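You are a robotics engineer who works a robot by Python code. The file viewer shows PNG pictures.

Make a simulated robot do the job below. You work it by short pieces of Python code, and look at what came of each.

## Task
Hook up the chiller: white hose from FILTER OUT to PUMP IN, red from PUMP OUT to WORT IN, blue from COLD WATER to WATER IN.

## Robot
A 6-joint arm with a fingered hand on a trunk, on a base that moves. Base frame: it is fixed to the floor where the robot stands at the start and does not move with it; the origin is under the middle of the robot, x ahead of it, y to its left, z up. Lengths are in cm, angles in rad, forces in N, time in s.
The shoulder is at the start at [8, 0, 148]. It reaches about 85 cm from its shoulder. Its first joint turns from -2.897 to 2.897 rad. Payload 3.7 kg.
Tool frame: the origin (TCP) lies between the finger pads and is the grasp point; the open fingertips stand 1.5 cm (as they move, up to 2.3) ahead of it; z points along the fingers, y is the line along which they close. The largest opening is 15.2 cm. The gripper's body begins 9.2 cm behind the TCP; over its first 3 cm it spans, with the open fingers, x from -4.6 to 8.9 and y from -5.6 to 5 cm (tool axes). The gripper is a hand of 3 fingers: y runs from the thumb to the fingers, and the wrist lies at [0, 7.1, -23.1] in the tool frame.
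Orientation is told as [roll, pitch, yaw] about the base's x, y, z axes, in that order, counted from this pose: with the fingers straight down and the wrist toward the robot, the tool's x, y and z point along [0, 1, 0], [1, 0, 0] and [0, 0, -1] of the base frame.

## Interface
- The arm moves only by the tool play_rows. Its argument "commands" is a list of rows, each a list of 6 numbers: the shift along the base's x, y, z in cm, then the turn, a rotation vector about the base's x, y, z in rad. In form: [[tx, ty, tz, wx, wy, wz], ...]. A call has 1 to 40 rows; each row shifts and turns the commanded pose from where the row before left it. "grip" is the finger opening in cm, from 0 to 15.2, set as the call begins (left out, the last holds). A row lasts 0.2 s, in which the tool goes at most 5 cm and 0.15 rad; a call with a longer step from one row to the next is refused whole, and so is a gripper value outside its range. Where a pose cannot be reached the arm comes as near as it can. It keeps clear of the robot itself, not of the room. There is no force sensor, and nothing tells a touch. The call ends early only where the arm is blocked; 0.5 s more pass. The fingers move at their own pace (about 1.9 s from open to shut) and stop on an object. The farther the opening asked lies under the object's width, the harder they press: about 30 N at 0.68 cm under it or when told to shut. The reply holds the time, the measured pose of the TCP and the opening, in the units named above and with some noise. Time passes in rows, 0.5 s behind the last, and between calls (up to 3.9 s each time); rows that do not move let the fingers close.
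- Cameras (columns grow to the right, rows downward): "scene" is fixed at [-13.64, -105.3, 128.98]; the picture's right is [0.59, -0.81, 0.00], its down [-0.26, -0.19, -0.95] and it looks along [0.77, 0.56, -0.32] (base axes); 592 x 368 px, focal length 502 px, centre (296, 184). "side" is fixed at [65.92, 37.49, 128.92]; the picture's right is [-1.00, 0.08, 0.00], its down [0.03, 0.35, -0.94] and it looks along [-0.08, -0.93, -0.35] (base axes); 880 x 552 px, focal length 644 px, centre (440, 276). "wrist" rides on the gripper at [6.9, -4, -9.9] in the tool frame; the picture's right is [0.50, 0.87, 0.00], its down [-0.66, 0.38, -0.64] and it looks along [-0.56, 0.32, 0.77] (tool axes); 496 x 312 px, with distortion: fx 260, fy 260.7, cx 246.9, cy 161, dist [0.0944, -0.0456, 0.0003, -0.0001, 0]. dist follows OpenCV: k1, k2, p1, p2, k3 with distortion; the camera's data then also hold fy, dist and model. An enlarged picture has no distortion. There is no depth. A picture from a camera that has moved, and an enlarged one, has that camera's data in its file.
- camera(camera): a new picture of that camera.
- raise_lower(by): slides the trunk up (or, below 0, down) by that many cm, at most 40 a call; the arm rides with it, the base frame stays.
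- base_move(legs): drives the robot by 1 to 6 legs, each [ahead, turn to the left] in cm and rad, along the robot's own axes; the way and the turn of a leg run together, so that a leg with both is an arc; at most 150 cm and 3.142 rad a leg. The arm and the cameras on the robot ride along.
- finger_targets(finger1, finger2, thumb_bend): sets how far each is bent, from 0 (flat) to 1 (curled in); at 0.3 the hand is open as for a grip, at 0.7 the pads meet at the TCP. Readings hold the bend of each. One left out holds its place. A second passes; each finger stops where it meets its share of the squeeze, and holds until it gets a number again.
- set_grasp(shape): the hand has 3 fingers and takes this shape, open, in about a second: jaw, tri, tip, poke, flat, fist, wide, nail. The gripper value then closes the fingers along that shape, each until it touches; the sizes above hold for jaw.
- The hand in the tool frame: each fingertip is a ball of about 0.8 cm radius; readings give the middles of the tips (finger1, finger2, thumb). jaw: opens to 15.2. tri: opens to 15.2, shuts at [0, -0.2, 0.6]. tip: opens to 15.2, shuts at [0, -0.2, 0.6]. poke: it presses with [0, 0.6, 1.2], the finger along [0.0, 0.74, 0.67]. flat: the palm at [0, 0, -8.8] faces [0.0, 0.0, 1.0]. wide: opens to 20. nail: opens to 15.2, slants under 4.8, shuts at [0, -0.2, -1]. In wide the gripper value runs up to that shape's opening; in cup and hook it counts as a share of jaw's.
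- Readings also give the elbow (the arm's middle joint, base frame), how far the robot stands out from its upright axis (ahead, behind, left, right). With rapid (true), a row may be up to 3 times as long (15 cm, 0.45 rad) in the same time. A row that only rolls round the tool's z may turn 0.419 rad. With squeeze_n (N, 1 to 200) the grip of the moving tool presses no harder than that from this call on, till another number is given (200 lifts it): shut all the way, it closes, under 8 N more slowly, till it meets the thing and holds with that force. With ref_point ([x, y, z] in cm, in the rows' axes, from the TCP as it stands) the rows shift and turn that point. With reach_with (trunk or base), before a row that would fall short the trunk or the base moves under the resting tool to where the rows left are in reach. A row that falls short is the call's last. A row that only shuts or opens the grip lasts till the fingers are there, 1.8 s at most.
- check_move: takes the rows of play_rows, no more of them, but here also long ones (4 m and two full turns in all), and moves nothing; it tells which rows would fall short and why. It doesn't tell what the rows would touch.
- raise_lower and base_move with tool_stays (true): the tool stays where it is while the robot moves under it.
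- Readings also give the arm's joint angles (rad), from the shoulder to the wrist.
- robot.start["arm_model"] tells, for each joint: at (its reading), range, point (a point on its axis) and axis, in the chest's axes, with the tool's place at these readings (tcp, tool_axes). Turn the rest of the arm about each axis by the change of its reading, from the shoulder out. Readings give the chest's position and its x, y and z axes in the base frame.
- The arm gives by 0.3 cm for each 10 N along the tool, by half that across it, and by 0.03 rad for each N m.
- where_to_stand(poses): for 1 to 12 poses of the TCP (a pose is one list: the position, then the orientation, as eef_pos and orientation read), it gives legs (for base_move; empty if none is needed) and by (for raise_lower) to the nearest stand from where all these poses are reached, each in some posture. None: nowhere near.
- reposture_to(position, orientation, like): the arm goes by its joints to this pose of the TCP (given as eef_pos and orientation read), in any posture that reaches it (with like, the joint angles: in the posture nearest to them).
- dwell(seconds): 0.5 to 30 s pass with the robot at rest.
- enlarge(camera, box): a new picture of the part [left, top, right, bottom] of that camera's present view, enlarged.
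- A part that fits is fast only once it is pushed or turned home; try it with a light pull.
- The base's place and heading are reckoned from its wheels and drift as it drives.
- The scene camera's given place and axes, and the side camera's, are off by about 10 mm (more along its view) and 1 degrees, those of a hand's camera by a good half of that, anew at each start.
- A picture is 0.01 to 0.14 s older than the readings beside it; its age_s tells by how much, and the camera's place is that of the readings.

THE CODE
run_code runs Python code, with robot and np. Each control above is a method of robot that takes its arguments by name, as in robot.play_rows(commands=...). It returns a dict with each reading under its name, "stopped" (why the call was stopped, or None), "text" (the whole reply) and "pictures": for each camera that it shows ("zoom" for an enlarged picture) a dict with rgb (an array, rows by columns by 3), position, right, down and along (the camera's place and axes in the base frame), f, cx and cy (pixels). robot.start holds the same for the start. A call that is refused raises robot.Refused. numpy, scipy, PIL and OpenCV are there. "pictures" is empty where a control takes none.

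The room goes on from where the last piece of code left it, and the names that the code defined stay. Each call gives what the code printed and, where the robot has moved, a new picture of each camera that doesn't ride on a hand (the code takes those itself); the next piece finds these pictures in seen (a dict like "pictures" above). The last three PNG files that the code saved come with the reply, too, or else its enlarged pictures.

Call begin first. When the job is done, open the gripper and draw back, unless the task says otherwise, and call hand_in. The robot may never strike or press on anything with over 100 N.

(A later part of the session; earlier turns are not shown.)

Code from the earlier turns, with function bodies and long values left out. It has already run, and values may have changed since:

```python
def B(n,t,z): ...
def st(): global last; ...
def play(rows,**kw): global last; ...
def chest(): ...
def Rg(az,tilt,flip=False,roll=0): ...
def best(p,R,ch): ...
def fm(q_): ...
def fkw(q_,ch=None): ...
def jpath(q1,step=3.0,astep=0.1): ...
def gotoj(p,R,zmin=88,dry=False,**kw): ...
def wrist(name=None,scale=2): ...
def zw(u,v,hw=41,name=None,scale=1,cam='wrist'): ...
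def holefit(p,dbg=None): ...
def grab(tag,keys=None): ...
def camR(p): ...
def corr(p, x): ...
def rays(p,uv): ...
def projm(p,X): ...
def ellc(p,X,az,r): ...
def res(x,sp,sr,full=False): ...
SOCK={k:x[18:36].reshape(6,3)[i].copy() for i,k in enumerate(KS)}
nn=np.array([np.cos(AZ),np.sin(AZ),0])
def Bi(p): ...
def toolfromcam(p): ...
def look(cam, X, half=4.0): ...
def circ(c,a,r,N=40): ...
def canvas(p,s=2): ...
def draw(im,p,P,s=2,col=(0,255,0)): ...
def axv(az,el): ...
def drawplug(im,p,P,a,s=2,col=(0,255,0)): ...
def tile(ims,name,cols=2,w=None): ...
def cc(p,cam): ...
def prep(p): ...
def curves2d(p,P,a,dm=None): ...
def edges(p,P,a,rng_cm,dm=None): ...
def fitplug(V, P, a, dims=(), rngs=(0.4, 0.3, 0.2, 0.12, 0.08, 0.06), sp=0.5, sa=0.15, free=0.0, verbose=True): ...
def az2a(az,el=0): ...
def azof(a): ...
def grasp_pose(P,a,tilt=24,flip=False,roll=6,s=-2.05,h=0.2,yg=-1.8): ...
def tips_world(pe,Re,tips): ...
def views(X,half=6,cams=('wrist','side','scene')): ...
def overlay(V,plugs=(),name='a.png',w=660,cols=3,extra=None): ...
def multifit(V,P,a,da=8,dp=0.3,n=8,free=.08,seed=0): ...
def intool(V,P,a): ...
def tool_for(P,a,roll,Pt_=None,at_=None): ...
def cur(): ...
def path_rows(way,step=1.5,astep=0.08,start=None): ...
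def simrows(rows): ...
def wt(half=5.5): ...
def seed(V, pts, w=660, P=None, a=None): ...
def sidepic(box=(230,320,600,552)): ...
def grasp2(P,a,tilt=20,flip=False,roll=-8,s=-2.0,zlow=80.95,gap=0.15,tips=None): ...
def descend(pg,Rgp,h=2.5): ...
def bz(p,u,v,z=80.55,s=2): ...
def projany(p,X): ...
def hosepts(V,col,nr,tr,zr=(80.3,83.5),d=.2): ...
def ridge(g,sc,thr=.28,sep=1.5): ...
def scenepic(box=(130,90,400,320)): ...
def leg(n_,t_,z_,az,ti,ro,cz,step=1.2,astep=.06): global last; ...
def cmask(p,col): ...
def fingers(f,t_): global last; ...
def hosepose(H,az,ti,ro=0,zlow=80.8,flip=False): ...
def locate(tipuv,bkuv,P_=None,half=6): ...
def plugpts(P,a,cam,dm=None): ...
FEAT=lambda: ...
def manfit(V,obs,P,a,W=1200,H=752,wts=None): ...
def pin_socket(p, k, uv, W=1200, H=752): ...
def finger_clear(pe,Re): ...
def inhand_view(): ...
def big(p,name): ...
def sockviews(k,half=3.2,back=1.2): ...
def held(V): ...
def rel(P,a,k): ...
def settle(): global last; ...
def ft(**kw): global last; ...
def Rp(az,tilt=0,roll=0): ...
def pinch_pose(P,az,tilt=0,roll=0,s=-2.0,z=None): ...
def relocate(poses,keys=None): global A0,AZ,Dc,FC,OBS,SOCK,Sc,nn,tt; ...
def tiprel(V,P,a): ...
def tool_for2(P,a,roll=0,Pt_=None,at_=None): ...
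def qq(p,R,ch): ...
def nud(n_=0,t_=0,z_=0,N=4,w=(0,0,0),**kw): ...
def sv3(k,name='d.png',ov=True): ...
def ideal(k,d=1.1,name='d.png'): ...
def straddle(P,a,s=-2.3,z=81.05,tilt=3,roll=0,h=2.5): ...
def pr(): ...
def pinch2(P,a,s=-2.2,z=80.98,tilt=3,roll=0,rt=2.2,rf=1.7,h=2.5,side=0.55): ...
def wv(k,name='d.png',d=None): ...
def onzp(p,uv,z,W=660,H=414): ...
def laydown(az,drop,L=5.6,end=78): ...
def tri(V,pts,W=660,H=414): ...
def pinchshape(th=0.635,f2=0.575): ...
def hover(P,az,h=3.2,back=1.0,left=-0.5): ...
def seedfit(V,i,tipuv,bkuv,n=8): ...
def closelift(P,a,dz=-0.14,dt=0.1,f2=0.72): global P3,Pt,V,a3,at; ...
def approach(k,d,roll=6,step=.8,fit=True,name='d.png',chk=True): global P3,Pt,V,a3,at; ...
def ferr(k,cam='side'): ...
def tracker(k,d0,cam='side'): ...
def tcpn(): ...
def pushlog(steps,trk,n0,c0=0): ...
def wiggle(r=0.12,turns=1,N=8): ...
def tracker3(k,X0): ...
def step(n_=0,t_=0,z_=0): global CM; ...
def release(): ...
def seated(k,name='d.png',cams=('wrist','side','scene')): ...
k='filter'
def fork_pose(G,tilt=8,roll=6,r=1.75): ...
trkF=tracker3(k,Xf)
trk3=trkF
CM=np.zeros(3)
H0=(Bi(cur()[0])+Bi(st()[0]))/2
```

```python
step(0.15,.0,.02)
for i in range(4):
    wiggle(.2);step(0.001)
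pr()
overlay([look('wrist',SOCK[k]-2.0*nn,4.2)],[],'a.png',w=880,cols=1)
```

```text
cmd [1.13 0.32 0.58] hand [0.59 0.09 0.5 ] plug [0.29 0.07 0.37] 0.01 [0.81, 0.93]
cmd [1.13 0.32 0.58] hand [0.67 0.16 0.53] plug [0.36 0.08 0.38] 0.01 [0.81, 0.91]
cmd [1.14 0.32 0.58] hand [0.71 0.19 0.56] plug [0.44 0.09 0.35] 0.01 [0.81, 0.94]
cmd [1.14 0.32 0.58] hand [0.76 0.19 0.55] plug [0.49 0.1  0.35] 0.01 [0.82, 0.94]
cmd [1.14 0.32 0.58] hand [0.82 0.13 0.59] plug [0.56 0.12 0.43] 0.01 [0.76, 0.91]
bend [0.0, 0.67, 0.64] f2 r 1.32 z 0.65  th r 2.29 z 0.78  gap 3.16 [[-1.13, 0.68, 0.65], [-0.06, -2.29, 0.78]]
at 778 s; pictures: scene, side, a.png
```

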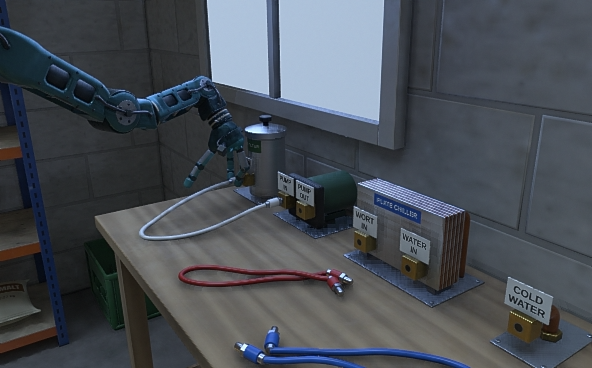

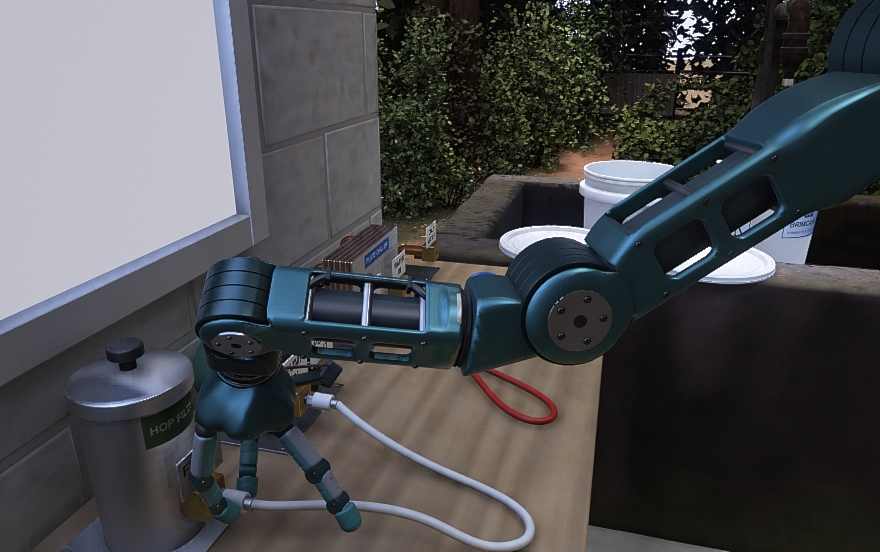

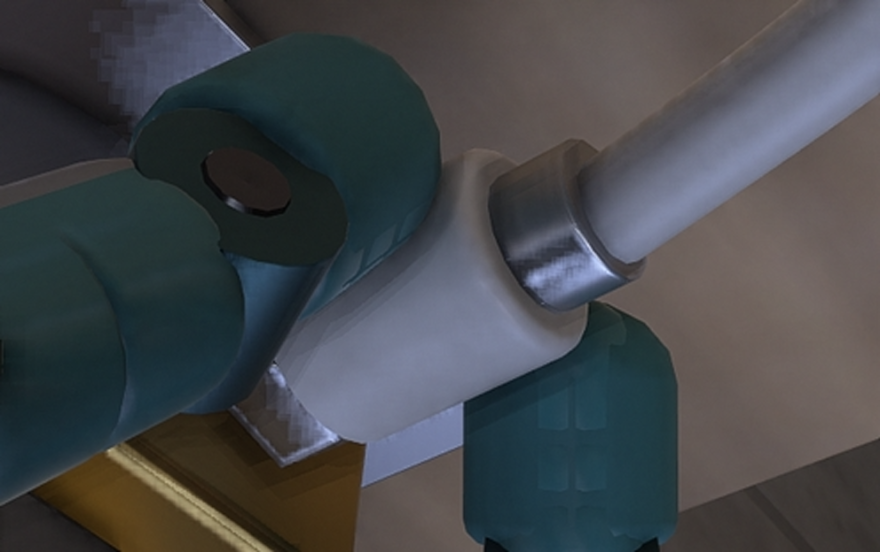

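```python
step(0.22,.0,-.02)
for i in range(4):
    wiggle(.2);step(0.001)
pr()
overlay([look('wrist',SOCK[k]-2.0*nn,4.2)],[],'a.png',w=880,cols=1)
```

```text
cmd [1.36 0.32 0.56] hand [0.81 0.13 0.56] plug [0.56 0.11 0.42] 0.01 [0.77, 0.94]
cmd [1.36 0.32 0.56] hand [0.92 0.17 0.51] plug [0.62 0.13 0.32] 0.01 [0.82, 0.93]
cmd [1.36 0.32 0.56] hand [0.97 0.15 0.52] plug [0.66 0.11 0.33] 0.01 [0.84, 0.94]
cmd [1.36 0.32 0.56] hand [1.04 0.17 0.56] plug [0.67 0.17 0.37] 0.01 [0.78, 0.92]
cmd [1.36 0.32 0.56] hand [1.05 0.17 0.57] plug [0.69 0.17 0.37] 0.0 [0.77, 0.94]
bend [0.0, 0.67, 0.64] f2 r 1.31 z 0.73  th r 2.29 z 0.78  gap 3.10 [[-1.16, 0.61, 0.73], [-0.06, -2.29, 0.78]]
at 789 s; pictures: scene, side, a.png
```

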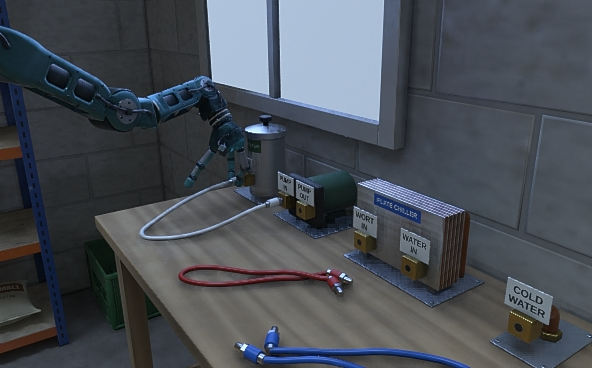

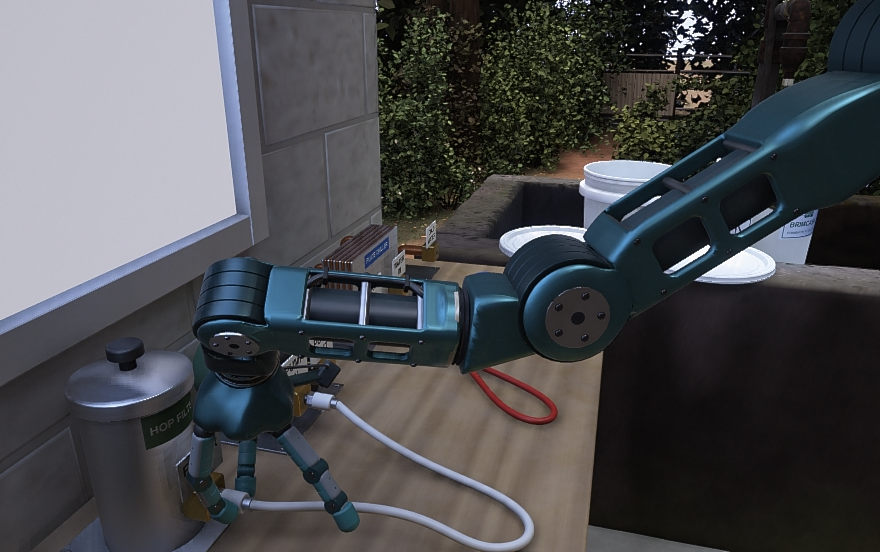

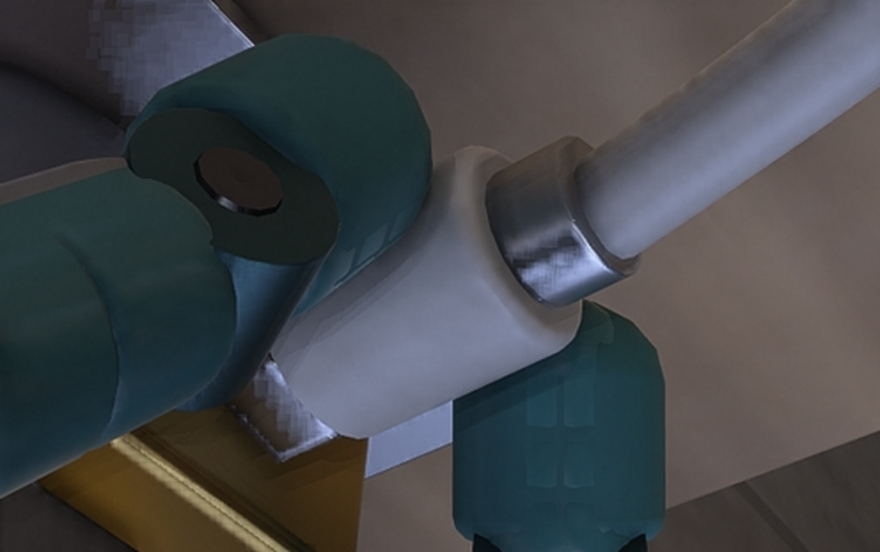

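```python
step(0.22,.0,0)
for i in range(2):
    wiggle(.15);step(0.001)
pr()
step(-0.3);step(-0.2);step(-0.12);pr()
overlay([look('wrist',SOCK[k]-2.0*nn,4.2)],[],'a.png',w=880,cols=1)
```

```text
cmd [1.58 0.32 0.56] hand [1.07 0.17 0.57] plug [0.69 0.17 0.37] 0.0 [0.77, 0.94]
cmd [1.58 0.32 0.56] hand [1.09 0.18 0.64] plug [0.7  0.17 0.38] 0.01 [0.79, 0.94]
cmd [1.58 0.32 0.56] hand [1.11 0.18 0.64] plug [0.7  0.18 0.39] 0.01 [0.77, 0.93]
bend [0.0, 0.67, 0.64] f2 r 1.41 z 0.85  th r 2.29 z 0.78  gap 3.21 [[-1.22, 0.7, 0.85], [-0.06, -2.29, 0.78]]
cmd [1.28 0.32 0.56] hand [0.99 0.15 0.6 ] plug [0.69 0.19 0.41] 0.01 [0.75, 0.91]
cmd [1.08 0.32 0.56] hand [0.97 0.16 0.61] plug [0.69 0.18 0.41] 0.0 [0.77, 0.94]
cmd [0.96 0.32 0.56] hand [0.91 0.07 0.57] plug [0.69 0.18 0.41] 0.0 [0.75, 0.94]
bend [0.0, 0.66, 0.64] f2 r 1.41 z 0.85  th r 2.29 z 0.78  gap 3.21 [[-1.22, 0.7, 0.85], [-0.06, -2.29, 0.78]]
at 797 s; pictures: scene, side, a.png
```

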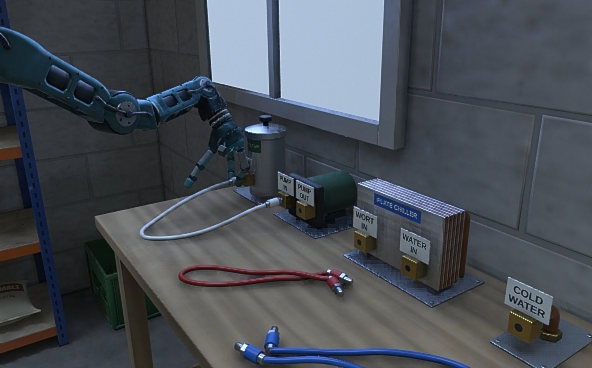

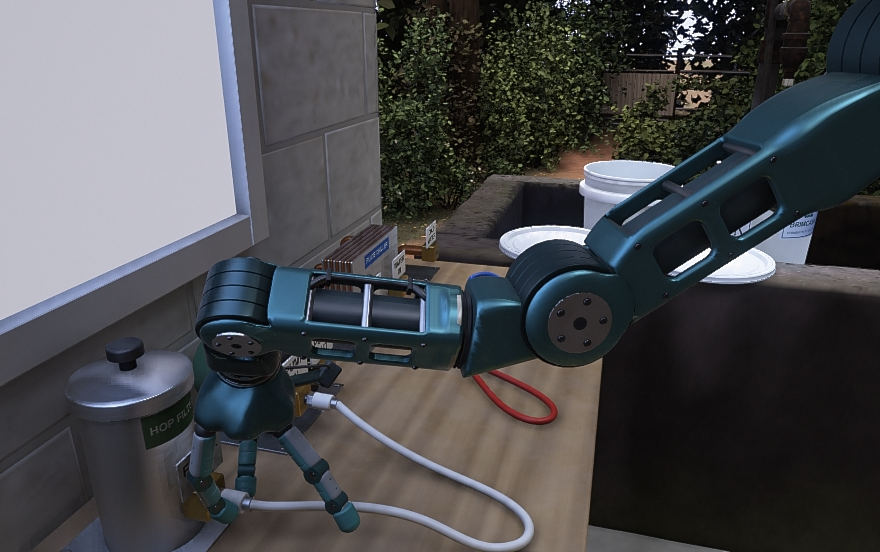

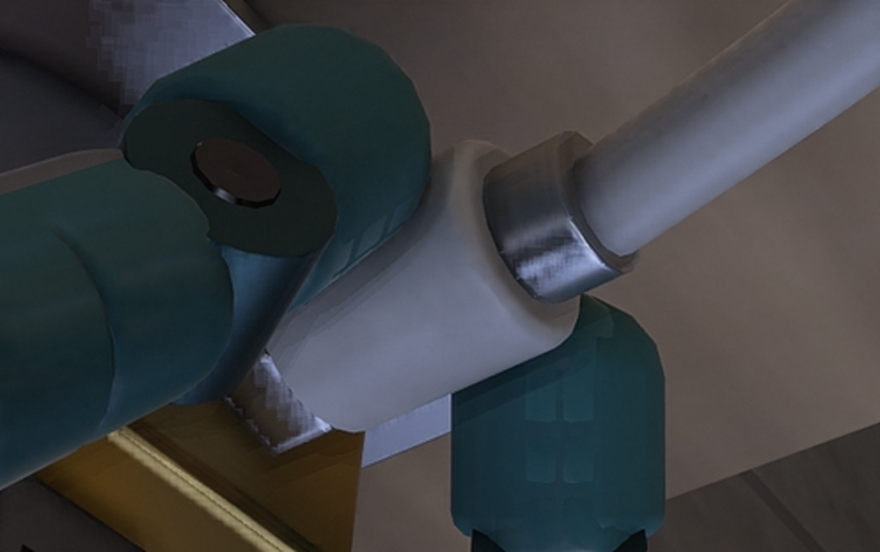

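```python
step(-0.15);step(-0.1);step(0.55);step(-0.25)
def release2():
    ft(finger2=0.625,thumb_bend=0.60);settle();pr();nud(-0.8,0,0,3);ft(finger2=0.58,thumb_bend=0.57);nud(-1.5,0,0.6,2);nud(-2,0,5,4)
release2()
print(trkF())
def seated(k,name='d.png',cams=('side','scene'),g=0.05):
    Vb=[look(c,SOCK[k]-1.6*nn,4.2 if c=='wrist' else 2.5) for c in cams]
    P3,a3=multifit(Vb,SOCK[k]-g*nn,nn,da=2,dp=.08,n=4);rel(P3,a3,k)
    overlay(Vb,[],name,w=880,cols=2);return Vb,P3,a3
_=seated('filter')
```

```text
cmd [0.81 0.32 0.56] hand [0.88 0.07 0.58] plug [0.7  0.17 0.41] 0.01 [0.74, 0.94]
cmd [0.71 0.32 0.56] hand [0.92 0.16 0.58] plug [0.69 0.17 0.41] 0.01 [0.74, 0.94]
cmd [1.26 0.32 0.56] hand [0.91 0.07 0.55] plug [0.69 0.17 0.41] 0.0 [0.76, 0.92]
cmd [1.01 0.32 0.56] hand [0.93 0.1  0.64] plug [0.69 0.17 0.41] 0.0 [0.75, 0.93]
bend [0.0, 0.62, 0.6] f2 r 2.30 z 0.62  th r 2.74 z 0.75  gap 4.38 [[-1.98, 1.17, 0.62], [0.0, -2.74, 0.75]]
(array([0.7 , 0.17, 0.42]), 0.0, [0.92, 0.96])
score 106.5 P [83.94 13.29 85.7 ] az 1.8 el 1.1 n [65, 58] off [-0.01, 0.02, -0.04, -0.01] {}
nut [-0.01 -0.03  0.03] tip [1.58 0.02 0.06] az 1.8 el 1.1
at 805 s; pictures: scene, side, d.png
```

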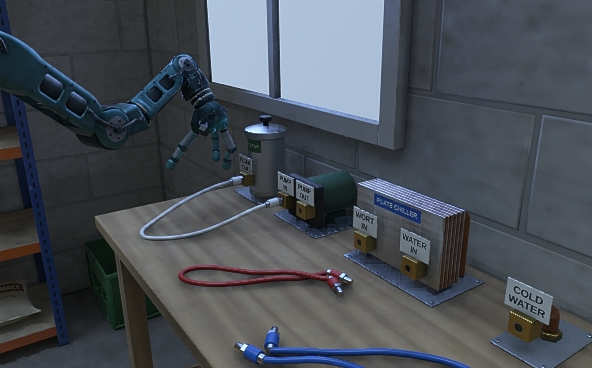

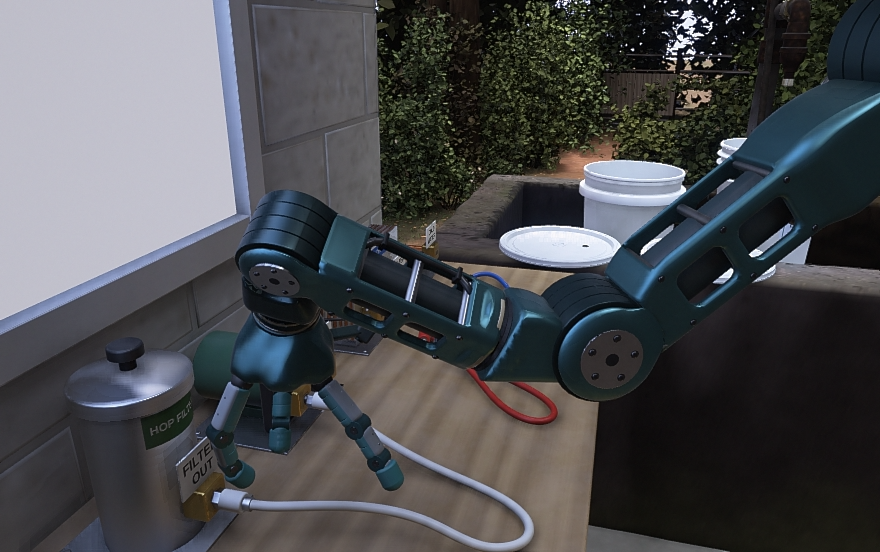

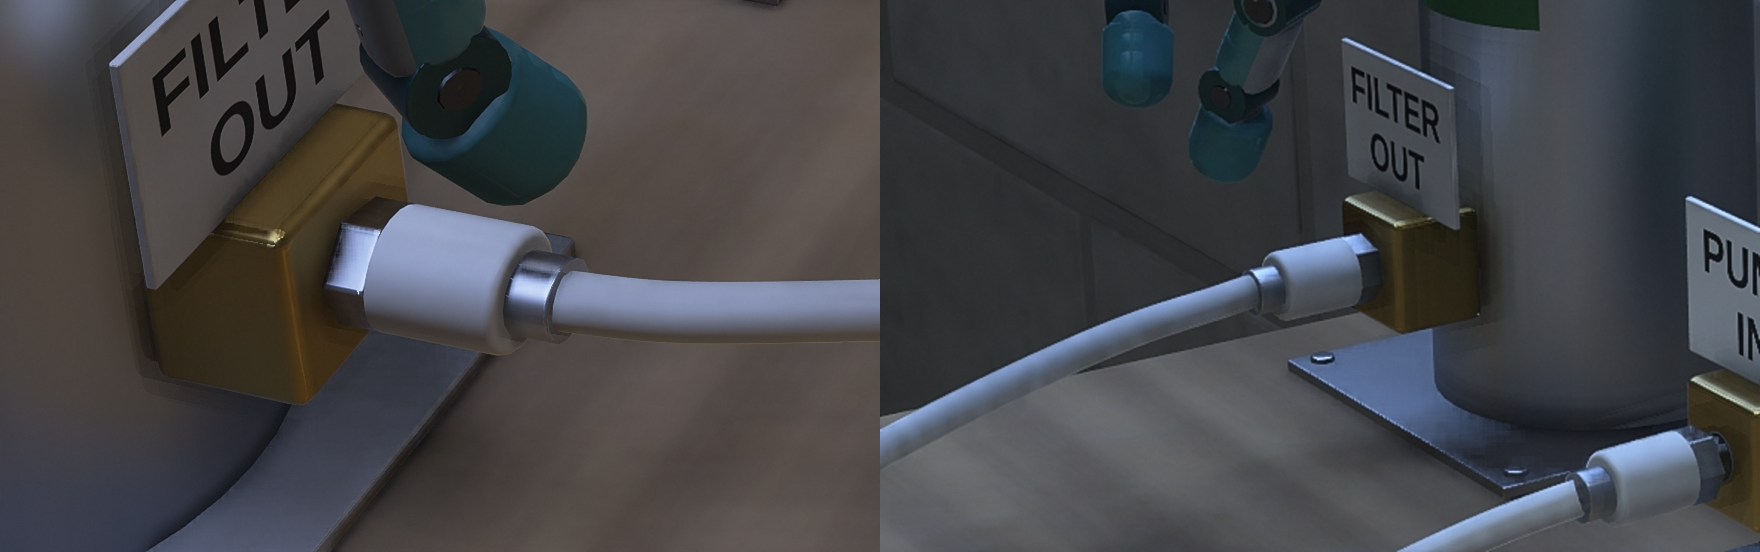

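```python
print(Bi(st()[0]),chest())
last=robot.raise_lower(by=8.0)
pinchshape()
k='pin'
print(Bi(st()[0]),chest())
Pn=SOCK[k]-0.47*nn
p,R=pinch_pose(Pn,-5,4,6,s=-3.3,z=85.5+5)
rows=path_rows([(B(75,-4,98),R),(p,R)],step=2,astep=.1)
if simrows(rows):play(rows)
print(Bi(st()[0]),chest())
Vb,P3,a3=seated('pin',g=.47)
```

```text
[76.62 13.67 91.89] (15.42, -8.52, np.float64(-0.35992940474108925), 128.87)
bend [0.0, 0.57, 0.63] f2 r 3.30 z 0.65  th r 2.06 z 0.61  gap 4.68 [[-2.87, 1.63, 0.65], [0.01, -2.06, 0.61]]
[76.53 13.65 99.9 ] (15.27, -8.51, np.float64(-0.35992940474108925), 136.86)
sim ok: rows 14 min margin 0.17 elbow z 109.9 q [-0.01  0.63  1.2  -0.54 -1.45 -1.99]
[79.29 -6.31 91.28] (15.28, -8.54, np.float64(-0.35992940474108925), 136.86)
score 119.1 P [83.47 -6.68 85.65] az -1.1 el 2.1 n [65, 78] off [-0.01, 0.03, -0.02, -0.04] {}
nut [-0.47 -0.12 -0.04] tip [ 1.12 -0.15  0.02] az -1.1 el 2.1
at 813 s; pictures: scene, side, d.png
```

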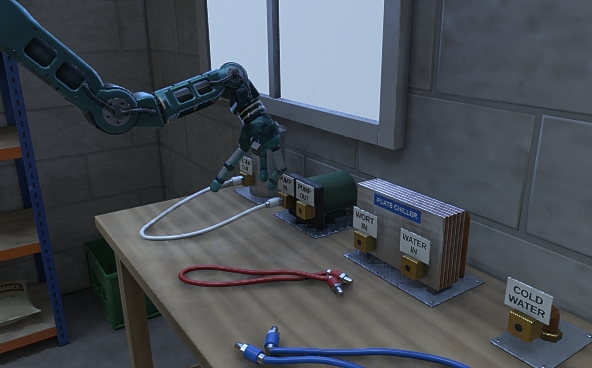

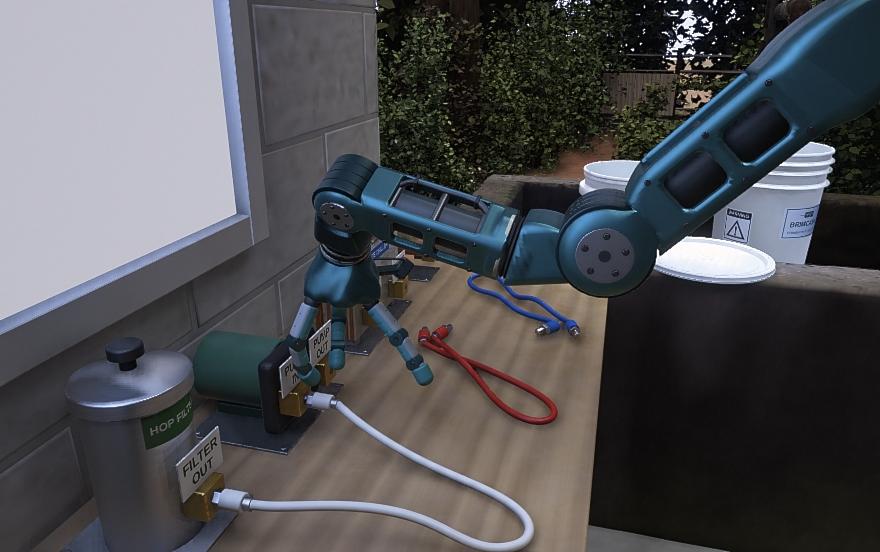

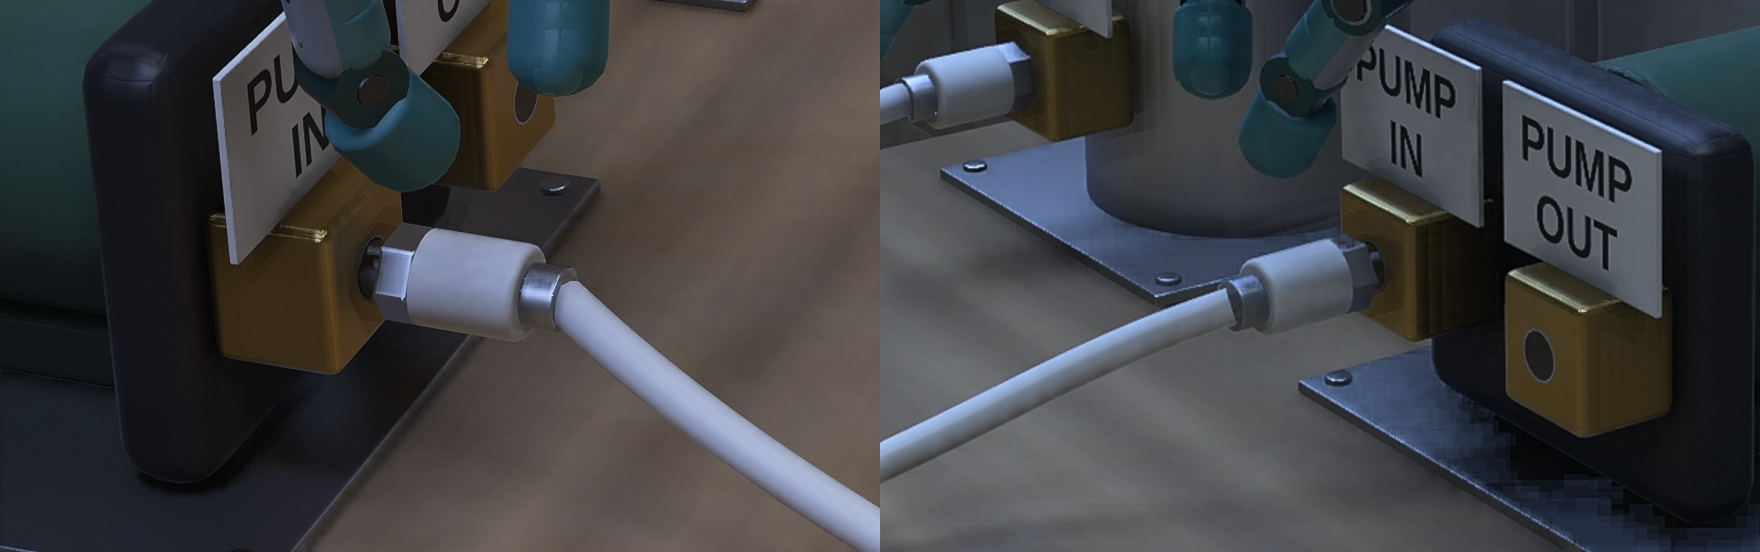

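```python
Xf=P3-3.6*a3;trkF=tracker3(k,Xf);off0=Bi(Xf)-Bi(SOCK[k]);print('ferrule rel',off0)
zs=(P3-2.45*a3)[2];Ps=P3-2.45*a3+2.45*nn
r_=pinch2(Ps,nn,s=-2.45,z=zs-0.15,tilt=5,roll=6,rt=2.15,rf=1.75)
print(trkF())
nud(0,0.08,-0.05,2,squeeze_n=40);print(trkF())
ft(finger2=0.72);pr();settle();pr()
print(tips_world(*cur(),np.array(last['fingertips'])));print(trkF())
Vb=[look('wrist',SOCK[k]-2.5*nn,5),look('side',SOCK[k]-2.5*nn,3),look('scene',SOCK[k]-2.5*nn,3)]
overlay(Vb,[],'a.png',w=880,cols=2)
```

```text
ferrule rel [-4.07 -0.05 -0.17]
sim ok: rows 3 min margin 0.60 elbow z 111.4 q [ 0.01  0.64  1.07 -0.53 -1.32 -1.97]
dz -3.4 off [-0.01 -0.15  0.06]
[[68.37 -5.89 86.33]
 [81.9  -3.84 85.79]
 [80.99 -8.5  85.25]]
(array([ 0.01,  0.09, -0.01]), 0.0, [0.96, 0.95])
(array([-0.  ,  0.2 , -0.03]), 0.0, [0.94, 0.93])
bend [0.0, 0.66, 0.62] f2 r 1.38 z 0.76  th r 2.33 z 0.58  gap 3.34 [[-1.16, 0.76, 0.76], [0.09, -2.33, 0.58]]
bend [0.0, 0.67, 0.6] f2 r 1.38 z 0.76  th r 2.47 z 0.44  gap 3.45 [[-1.16, 0.76, 0.76], [0.0, -2.47, 0.44]]
[[68.47 -5.65 86.29]
 [80.87 -5.14 85.39]
 [81.23 -8.56 85.4 ]]
(array([-0.06, -0.18,  0.03]), 0.0, [0.92, 0.91])
at 819 s; pictures: scene, side, a.png
```

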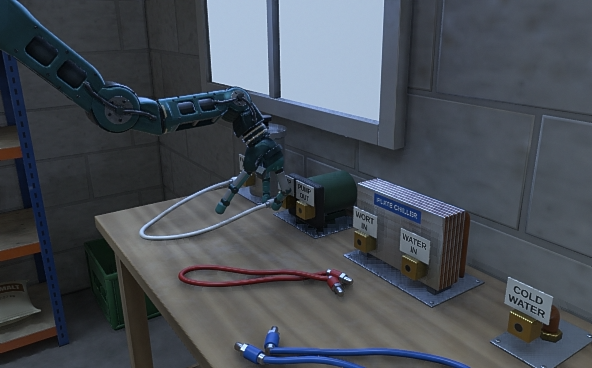

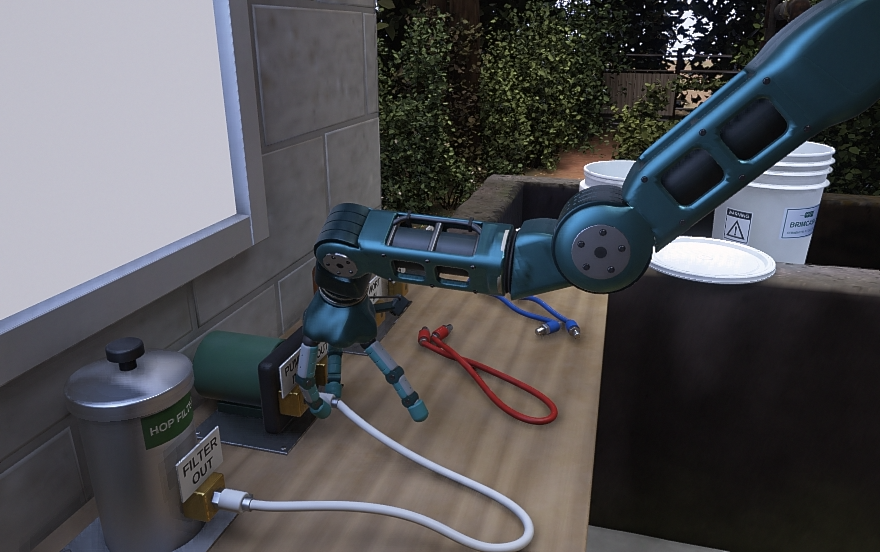

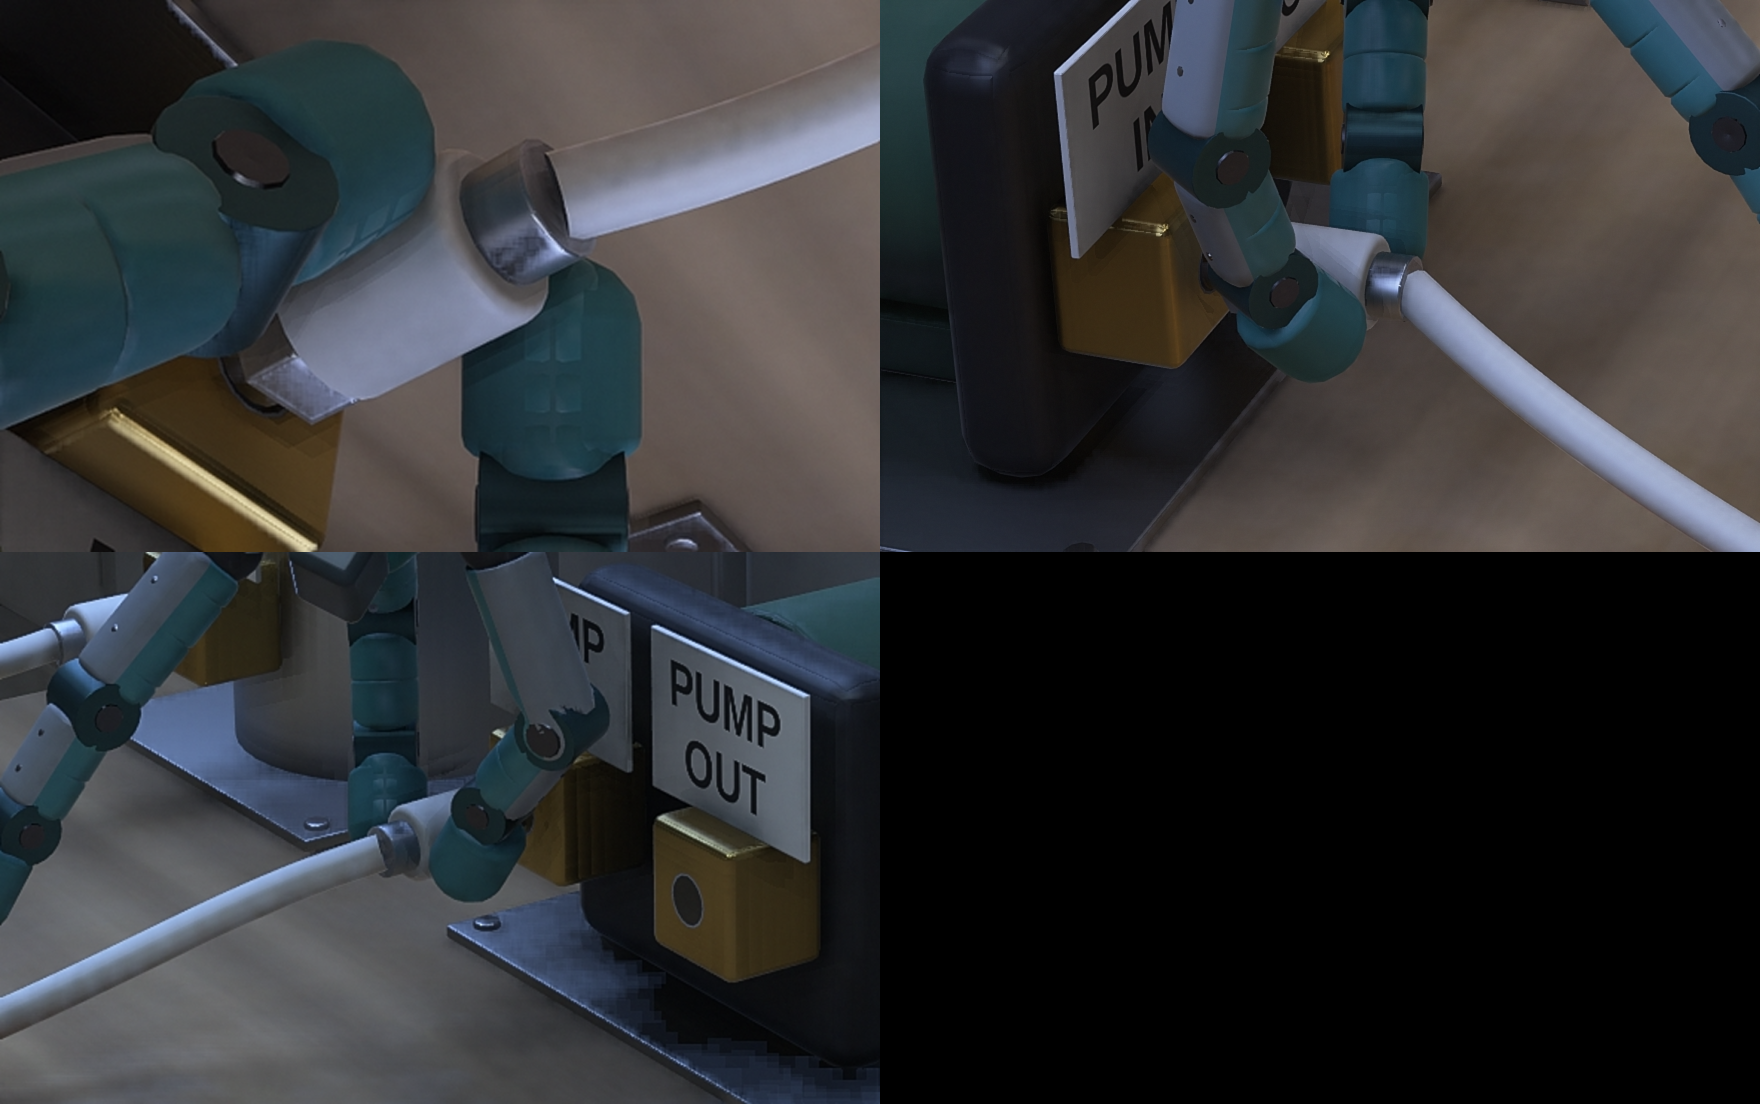

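```python
def home(g0,tz,N=14,L=0.56,r=.2):
    global CM
    hist=[]
    for i in range(N):
        h=(Bi(cur()[0])+Bi(st()[0]))/2-H0;x,e,q=trk3();lag=CM-h;hist.append(x[0])
        print('cmd',CM.round(2),'lag',lag.round(2),'plug',x,'gap %.2f'%(g0-x[0]),e,q,np.array(last['fingertips'])[1:].tolist())
        if min(q)<0.55 or e>0.08 or last['gripper_width']<-9:print('tracker lost');break
        tp=np.array(last['fingertips'])
        if np.linalg.norm(tp[1]-tp[2])<2.6:print('grip lost');break
        if h[0]-x[0]>0.9:print('slipping');break
        if len(hist)>2 and g0-x[0]<0.09 and hist[-1]-hist[-3]<0.025:print('HOME');break
        d=np.array([np.clip(L-lag[0],-.1,.3),*np.clip(0.6*(np.array(tz)-x[1:]),-.12,.12)])
        for j in(1,2):
            if abs(lag[j]+d[j])>0.25 and np.sign(d[j])==np.sign(lag[j]):d[j]=0
        nud(*d,2);CM=CM+d;wiggle(r)
trk3=trkF;CM=np.zeros(3);H0=(Bi(cur()[0])+Bi(st()[0]))/2
step(0.15,.15,.12);step(.2,0,0)
home(0.47,(-0.03,0.15),N=7)
overlay([look('wrist',SOCK[k]-2.0*nn,4.2)],[],'a.png',w=880,cols=1)
```

```text
cmd [0.15 0.15 0.12] hand [0.03 0.04 0.02] plug [-0.06 -0.17  0.05] 0.01 [0.92, 0.91]
cmd [0.35 0.15 0.12] hand [0.08 0.07 0.04] plug [-0.05 -0.15  0.07] 0.01 [0.92, 0.93]
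cmd [0.35 0.15 0.12] lag [0.27 0.08 0.08] plug [-0.05 -0.15  0.07] gap 0.52 0.01 [0.92, 0.93] [[-1.09, 0.6, 0.67], [0.0, -2.47, 0.44]]
cmd [0.64 0.22 0.17] lag [ 0.3  -0.02  0.07] plug [0.03 0.   0.19] gap 0.44 0.0 [0.87, 0.92] [[-1.02, 0.62, 0.8], [0.01, -2.45, 0.84]]
cmd [0.9  0.2  0.14] lag [ 0.4  -0.01  0.14] plug [ 0.09 -0.03  0.08] gap 0.38 0.0 [0.93, 0.95] [[-1.02, 0.62, 0.8], [0.01, -2.45, 0.84]]
cmd [1.05 0.2  0.19] lag [0.56 0.01 0.12] plug [ 0.12 -0.03  0.09] gap 0.35 0.0 [0.94, 0.94] [[-1.02, 0.62, 0.8], [0.01, -2.45, 0.84]]
cmd [1.05 0.2  0.22] lag [0.53 0.01 0.14] plug [ 0.14 -0.03  0.14] gap 0.33 0.0 [0.93, 0.94] [[-1.02, 0.62, 0.8], [0.01, -2.45, 0.84]]
cmd [1.09 0.2  0.23] lag [0.51 0.07 0.14] plug [ 0.18 -0.    0.12] gap 0.29 0.0 [0.92, 0.95] [[-1.16, 0.6, 0.7], [-0.02, -2.28, 0.82]]
cmd [1.13 0.19 0.25] lag [ 0.47 -0.03  0.2 ] plug [0.24 0.01 0.14] gap 0.23 0.0 [0.93, 0.93] [[-1.16, 0.6, 0.7], [-0.02, -2.28, 0.82]]
at 840 s; pictures: scene, side, a.png
```

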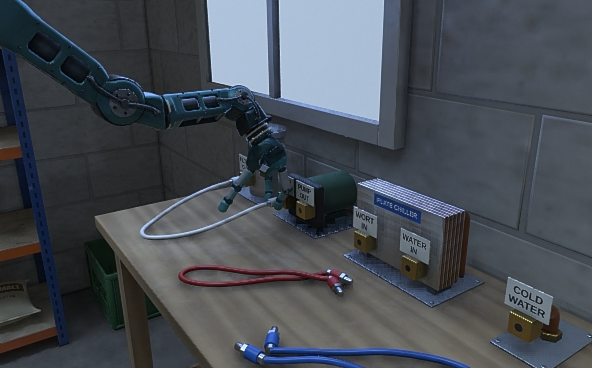

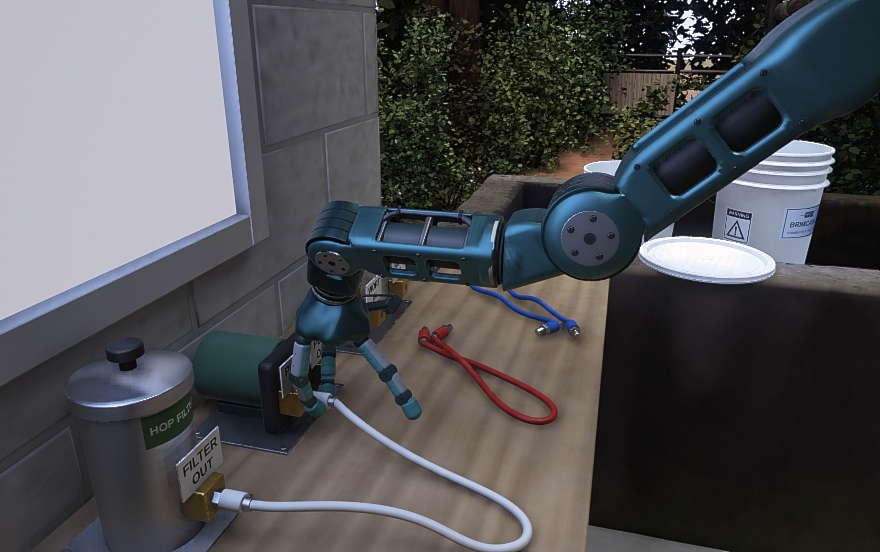

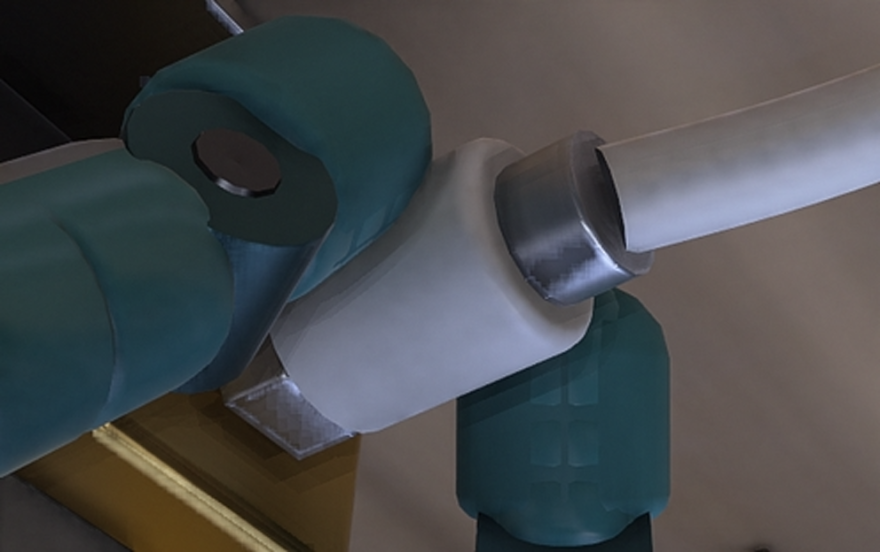

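```python
home(0.47,(0.0,0.15),N=10,r=.22)
overlay([look('wrist',SOCK[k]-2.0*nn,4.2)],[],'a.png',w=880,cols=1)
```

```text
cmd [1.23 0.16 0.25] lag [ 0.48 -0.02  0.07] plug [0.33 0.   0.23] gap 0.14 0.0 [0.91, 0.94] [[-1.16, 0.6, 0.7], [-0.02, -2.28, 0.82]]
cmd [1.31 0.16 0.2 ] lag [0.47 0.02 0.12] plug [0.38 0.01 0.15] gap 0.09 0.0 [0.94, 0.94] [[-1.16, 0.6, 0.7], [-0.02, -2.28, 0.82]]
cmd [1.4  0.16 0.2 ] lag [ 0.45 -0.07  0.17] plug [0.46 0.01 0.14] gap 0.01 0.01 [0.92, 0.96] [[-1.16, 0.6, 0.7], [-0.02, -2.28, 0.82]]
cmd [1.51 0.15 0.21] lag [0.53 0.01 0.25] plug [ 0.51 -0.01  0.11] gap -0.04 0.0 [0.94, 0.94] [[-1.16, 0.6, 0.7], [-0.02, -2.28, 0.82]]
cmd [1.54 0.16 0.21] lag [ 0.53 -0.    0.24] plug [0.53 0.09 0.11] gap -0.06 0.0 [0.94, 0.95] [[-1.16, 0.59, 0.72], [-0.02, -2.28, 0.82]]
cmd [1.57 0.1  0.21] lag [ 0.5  -0.05  0.23] plug [0.53 0.05 0.12] gap -0.06 0.0 [0.94, 0.95] [[-1.12, 0.68, 0.81], [-0.06, -2.32, 0.64]]
HOME
at 854 s; pictures: scene, side, a.png
```

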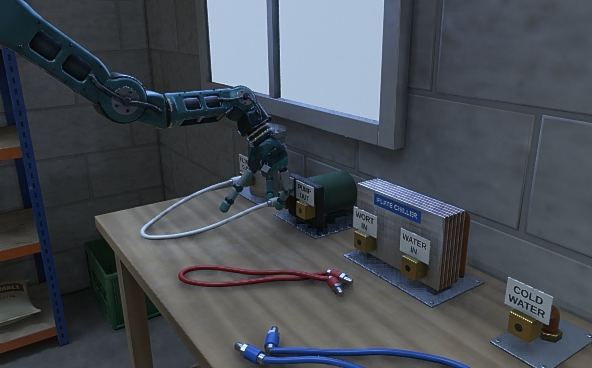

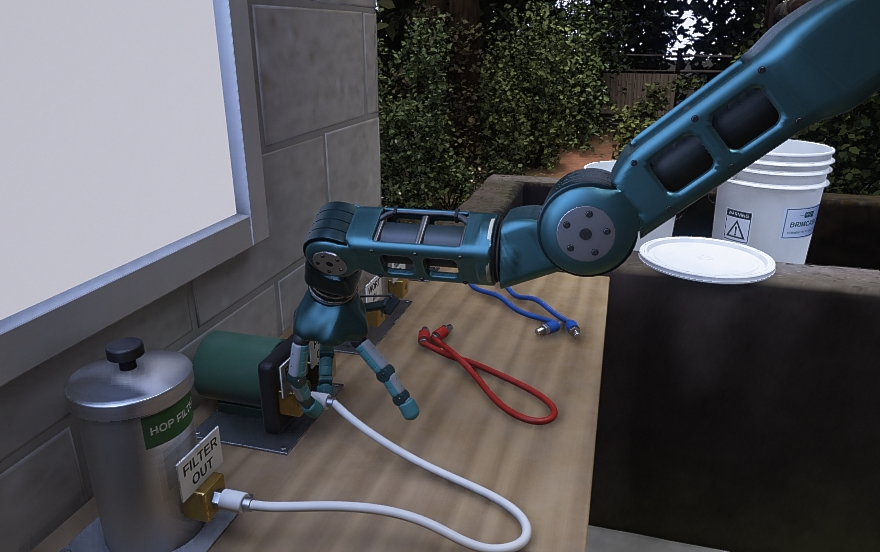

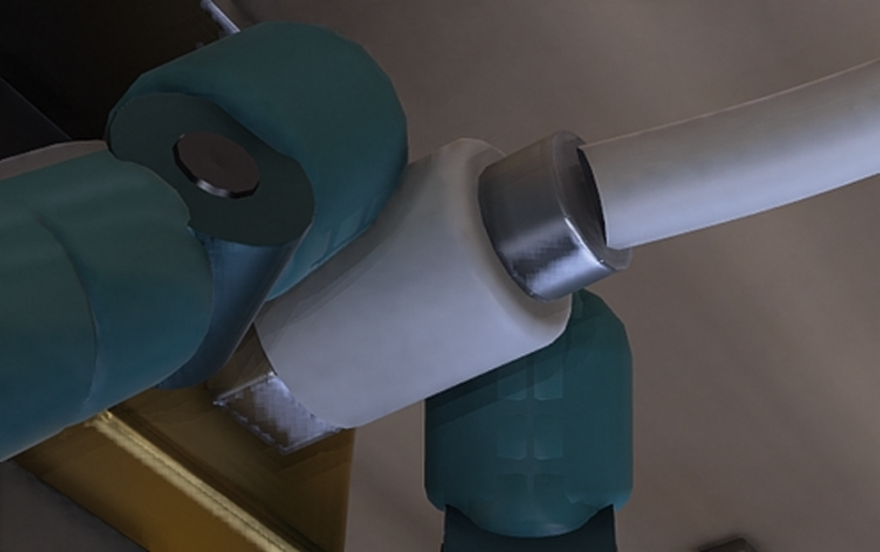

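```python
def finish():
    h=(Bi(cur()[0])+Bi(st()[0]))/2-H0;lag=CM-h
    step(-lag[0]-0.12,-lag[1]/2,-lag[2]/2);step(-0.2);step(0.55);step(-0.25)
    release2()
finish();print(trkF())
_=seated('pin')
```

```text
cmd [0.95 0.13 0.09] hand [1.03 0.11 0.04] plug [0.53 0.06 0.12] 0.0 [0.93, 0.94]
cmd [0.75 0.13 0.09] hand [0.9  0.17 0.02] plug [0.53 0.08 0.15] 0.01 [0.92, 0.94]
cmd [1.3  0.13 0.09] hand [1.03 0.09 0.12] plug [0.53 0.08 0.16] 0.0 [0.94, 0.92]
cmd [1.05 0.13 0.09] hand [0.97 0.05 0.08] plug [0.53 0.08 0.16] 0.0 [0.94, 0.93]
bend [0.0, 0.62, 0.6] f2 r 2.37 z 0.66  th r 2.82 z 0.61  gap 4.49 [[-2.08, 1.13, 0.66], [0.05, -2.82, 0.61]]
(array([0.52, 0.05, 0.18]), 0.0, [0.96, 0.95])
score 112.6 P [84.   -6.71 85.63] az -1.2 el -0.4 n [65, 69] off [-0.01, 0.01, -0.08, -0.05] {}
nut [ 0.06 -0.15 -0.05] tip [ 1.66 -0.19 -0.06] az -1.2 el -0.4
at 863 s; pictures: scene, side, d.png
```

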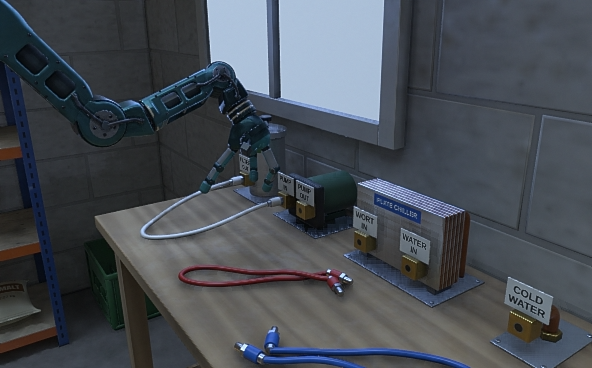

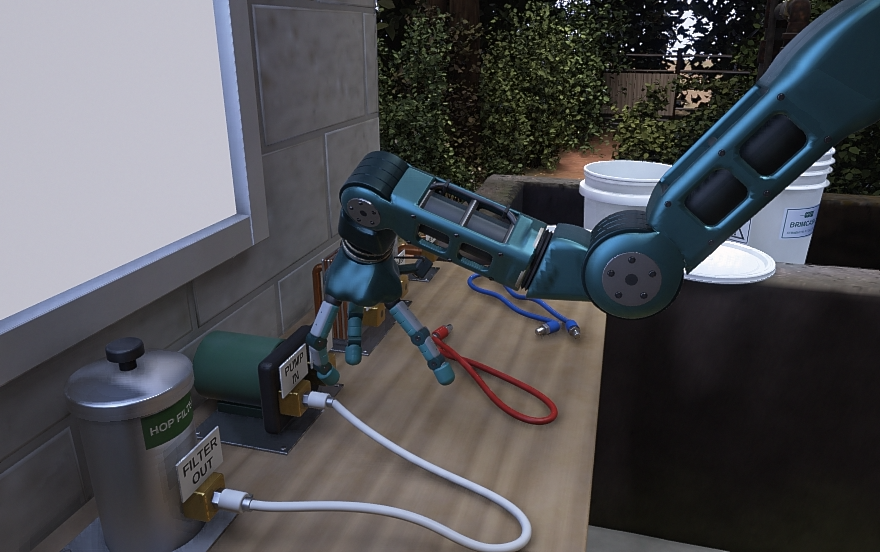

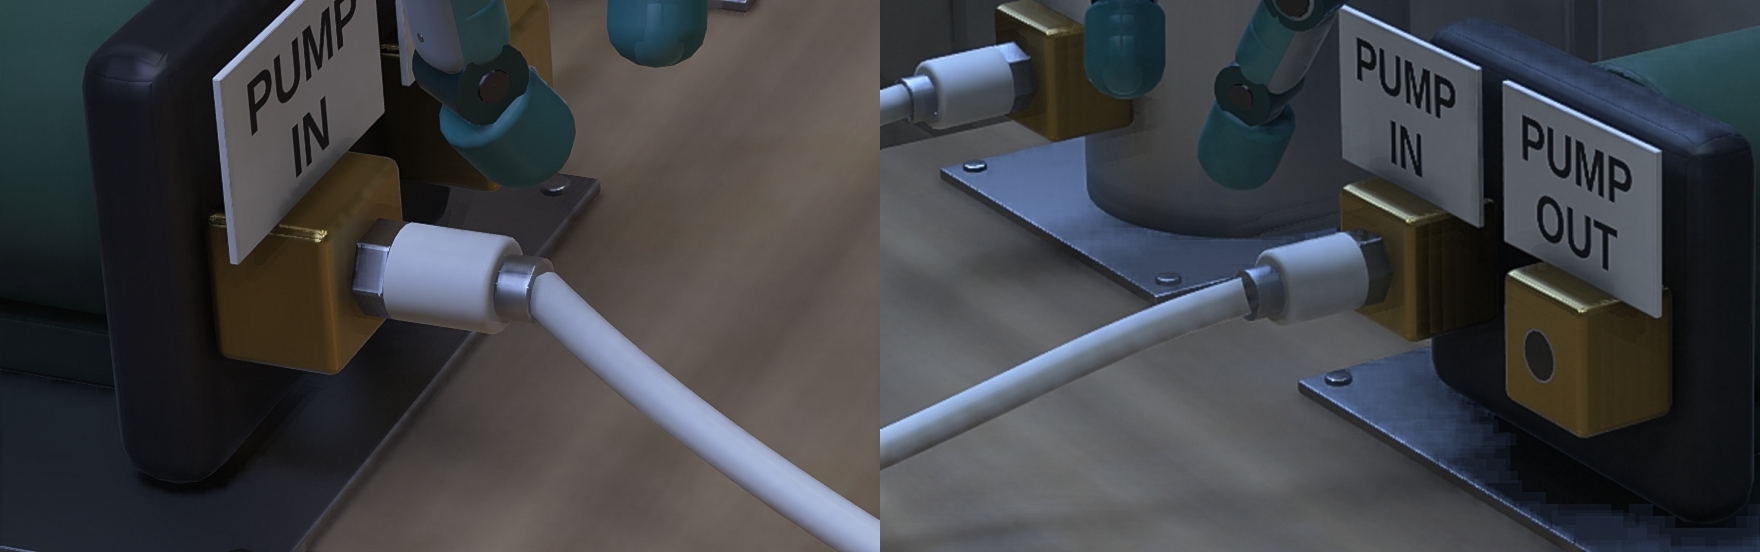

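```python
nud(-2,0,2,2)
leg(66,-27,95,-10,8,0,139,step=2,astep=.1)
V=[look('wrist',B(71,-32,81),12),look('side',B(71,-32,81),9),look('scene',B(71,-32,81),9)]
overlay(V,[],'a.png',w=880,cols=2)
```

```text
sim ok: rows 12 min margin 0.33 elbow z 107.0 q [ 0.41  0.42  1.61 -0.65 -1.68 -1.95]
{'eef_pos': [52.27, -48.61, 94.91], 'gripper_width': 12.22, 'stopped': None}
at 868 s; pictures: scene, side, a.png
```

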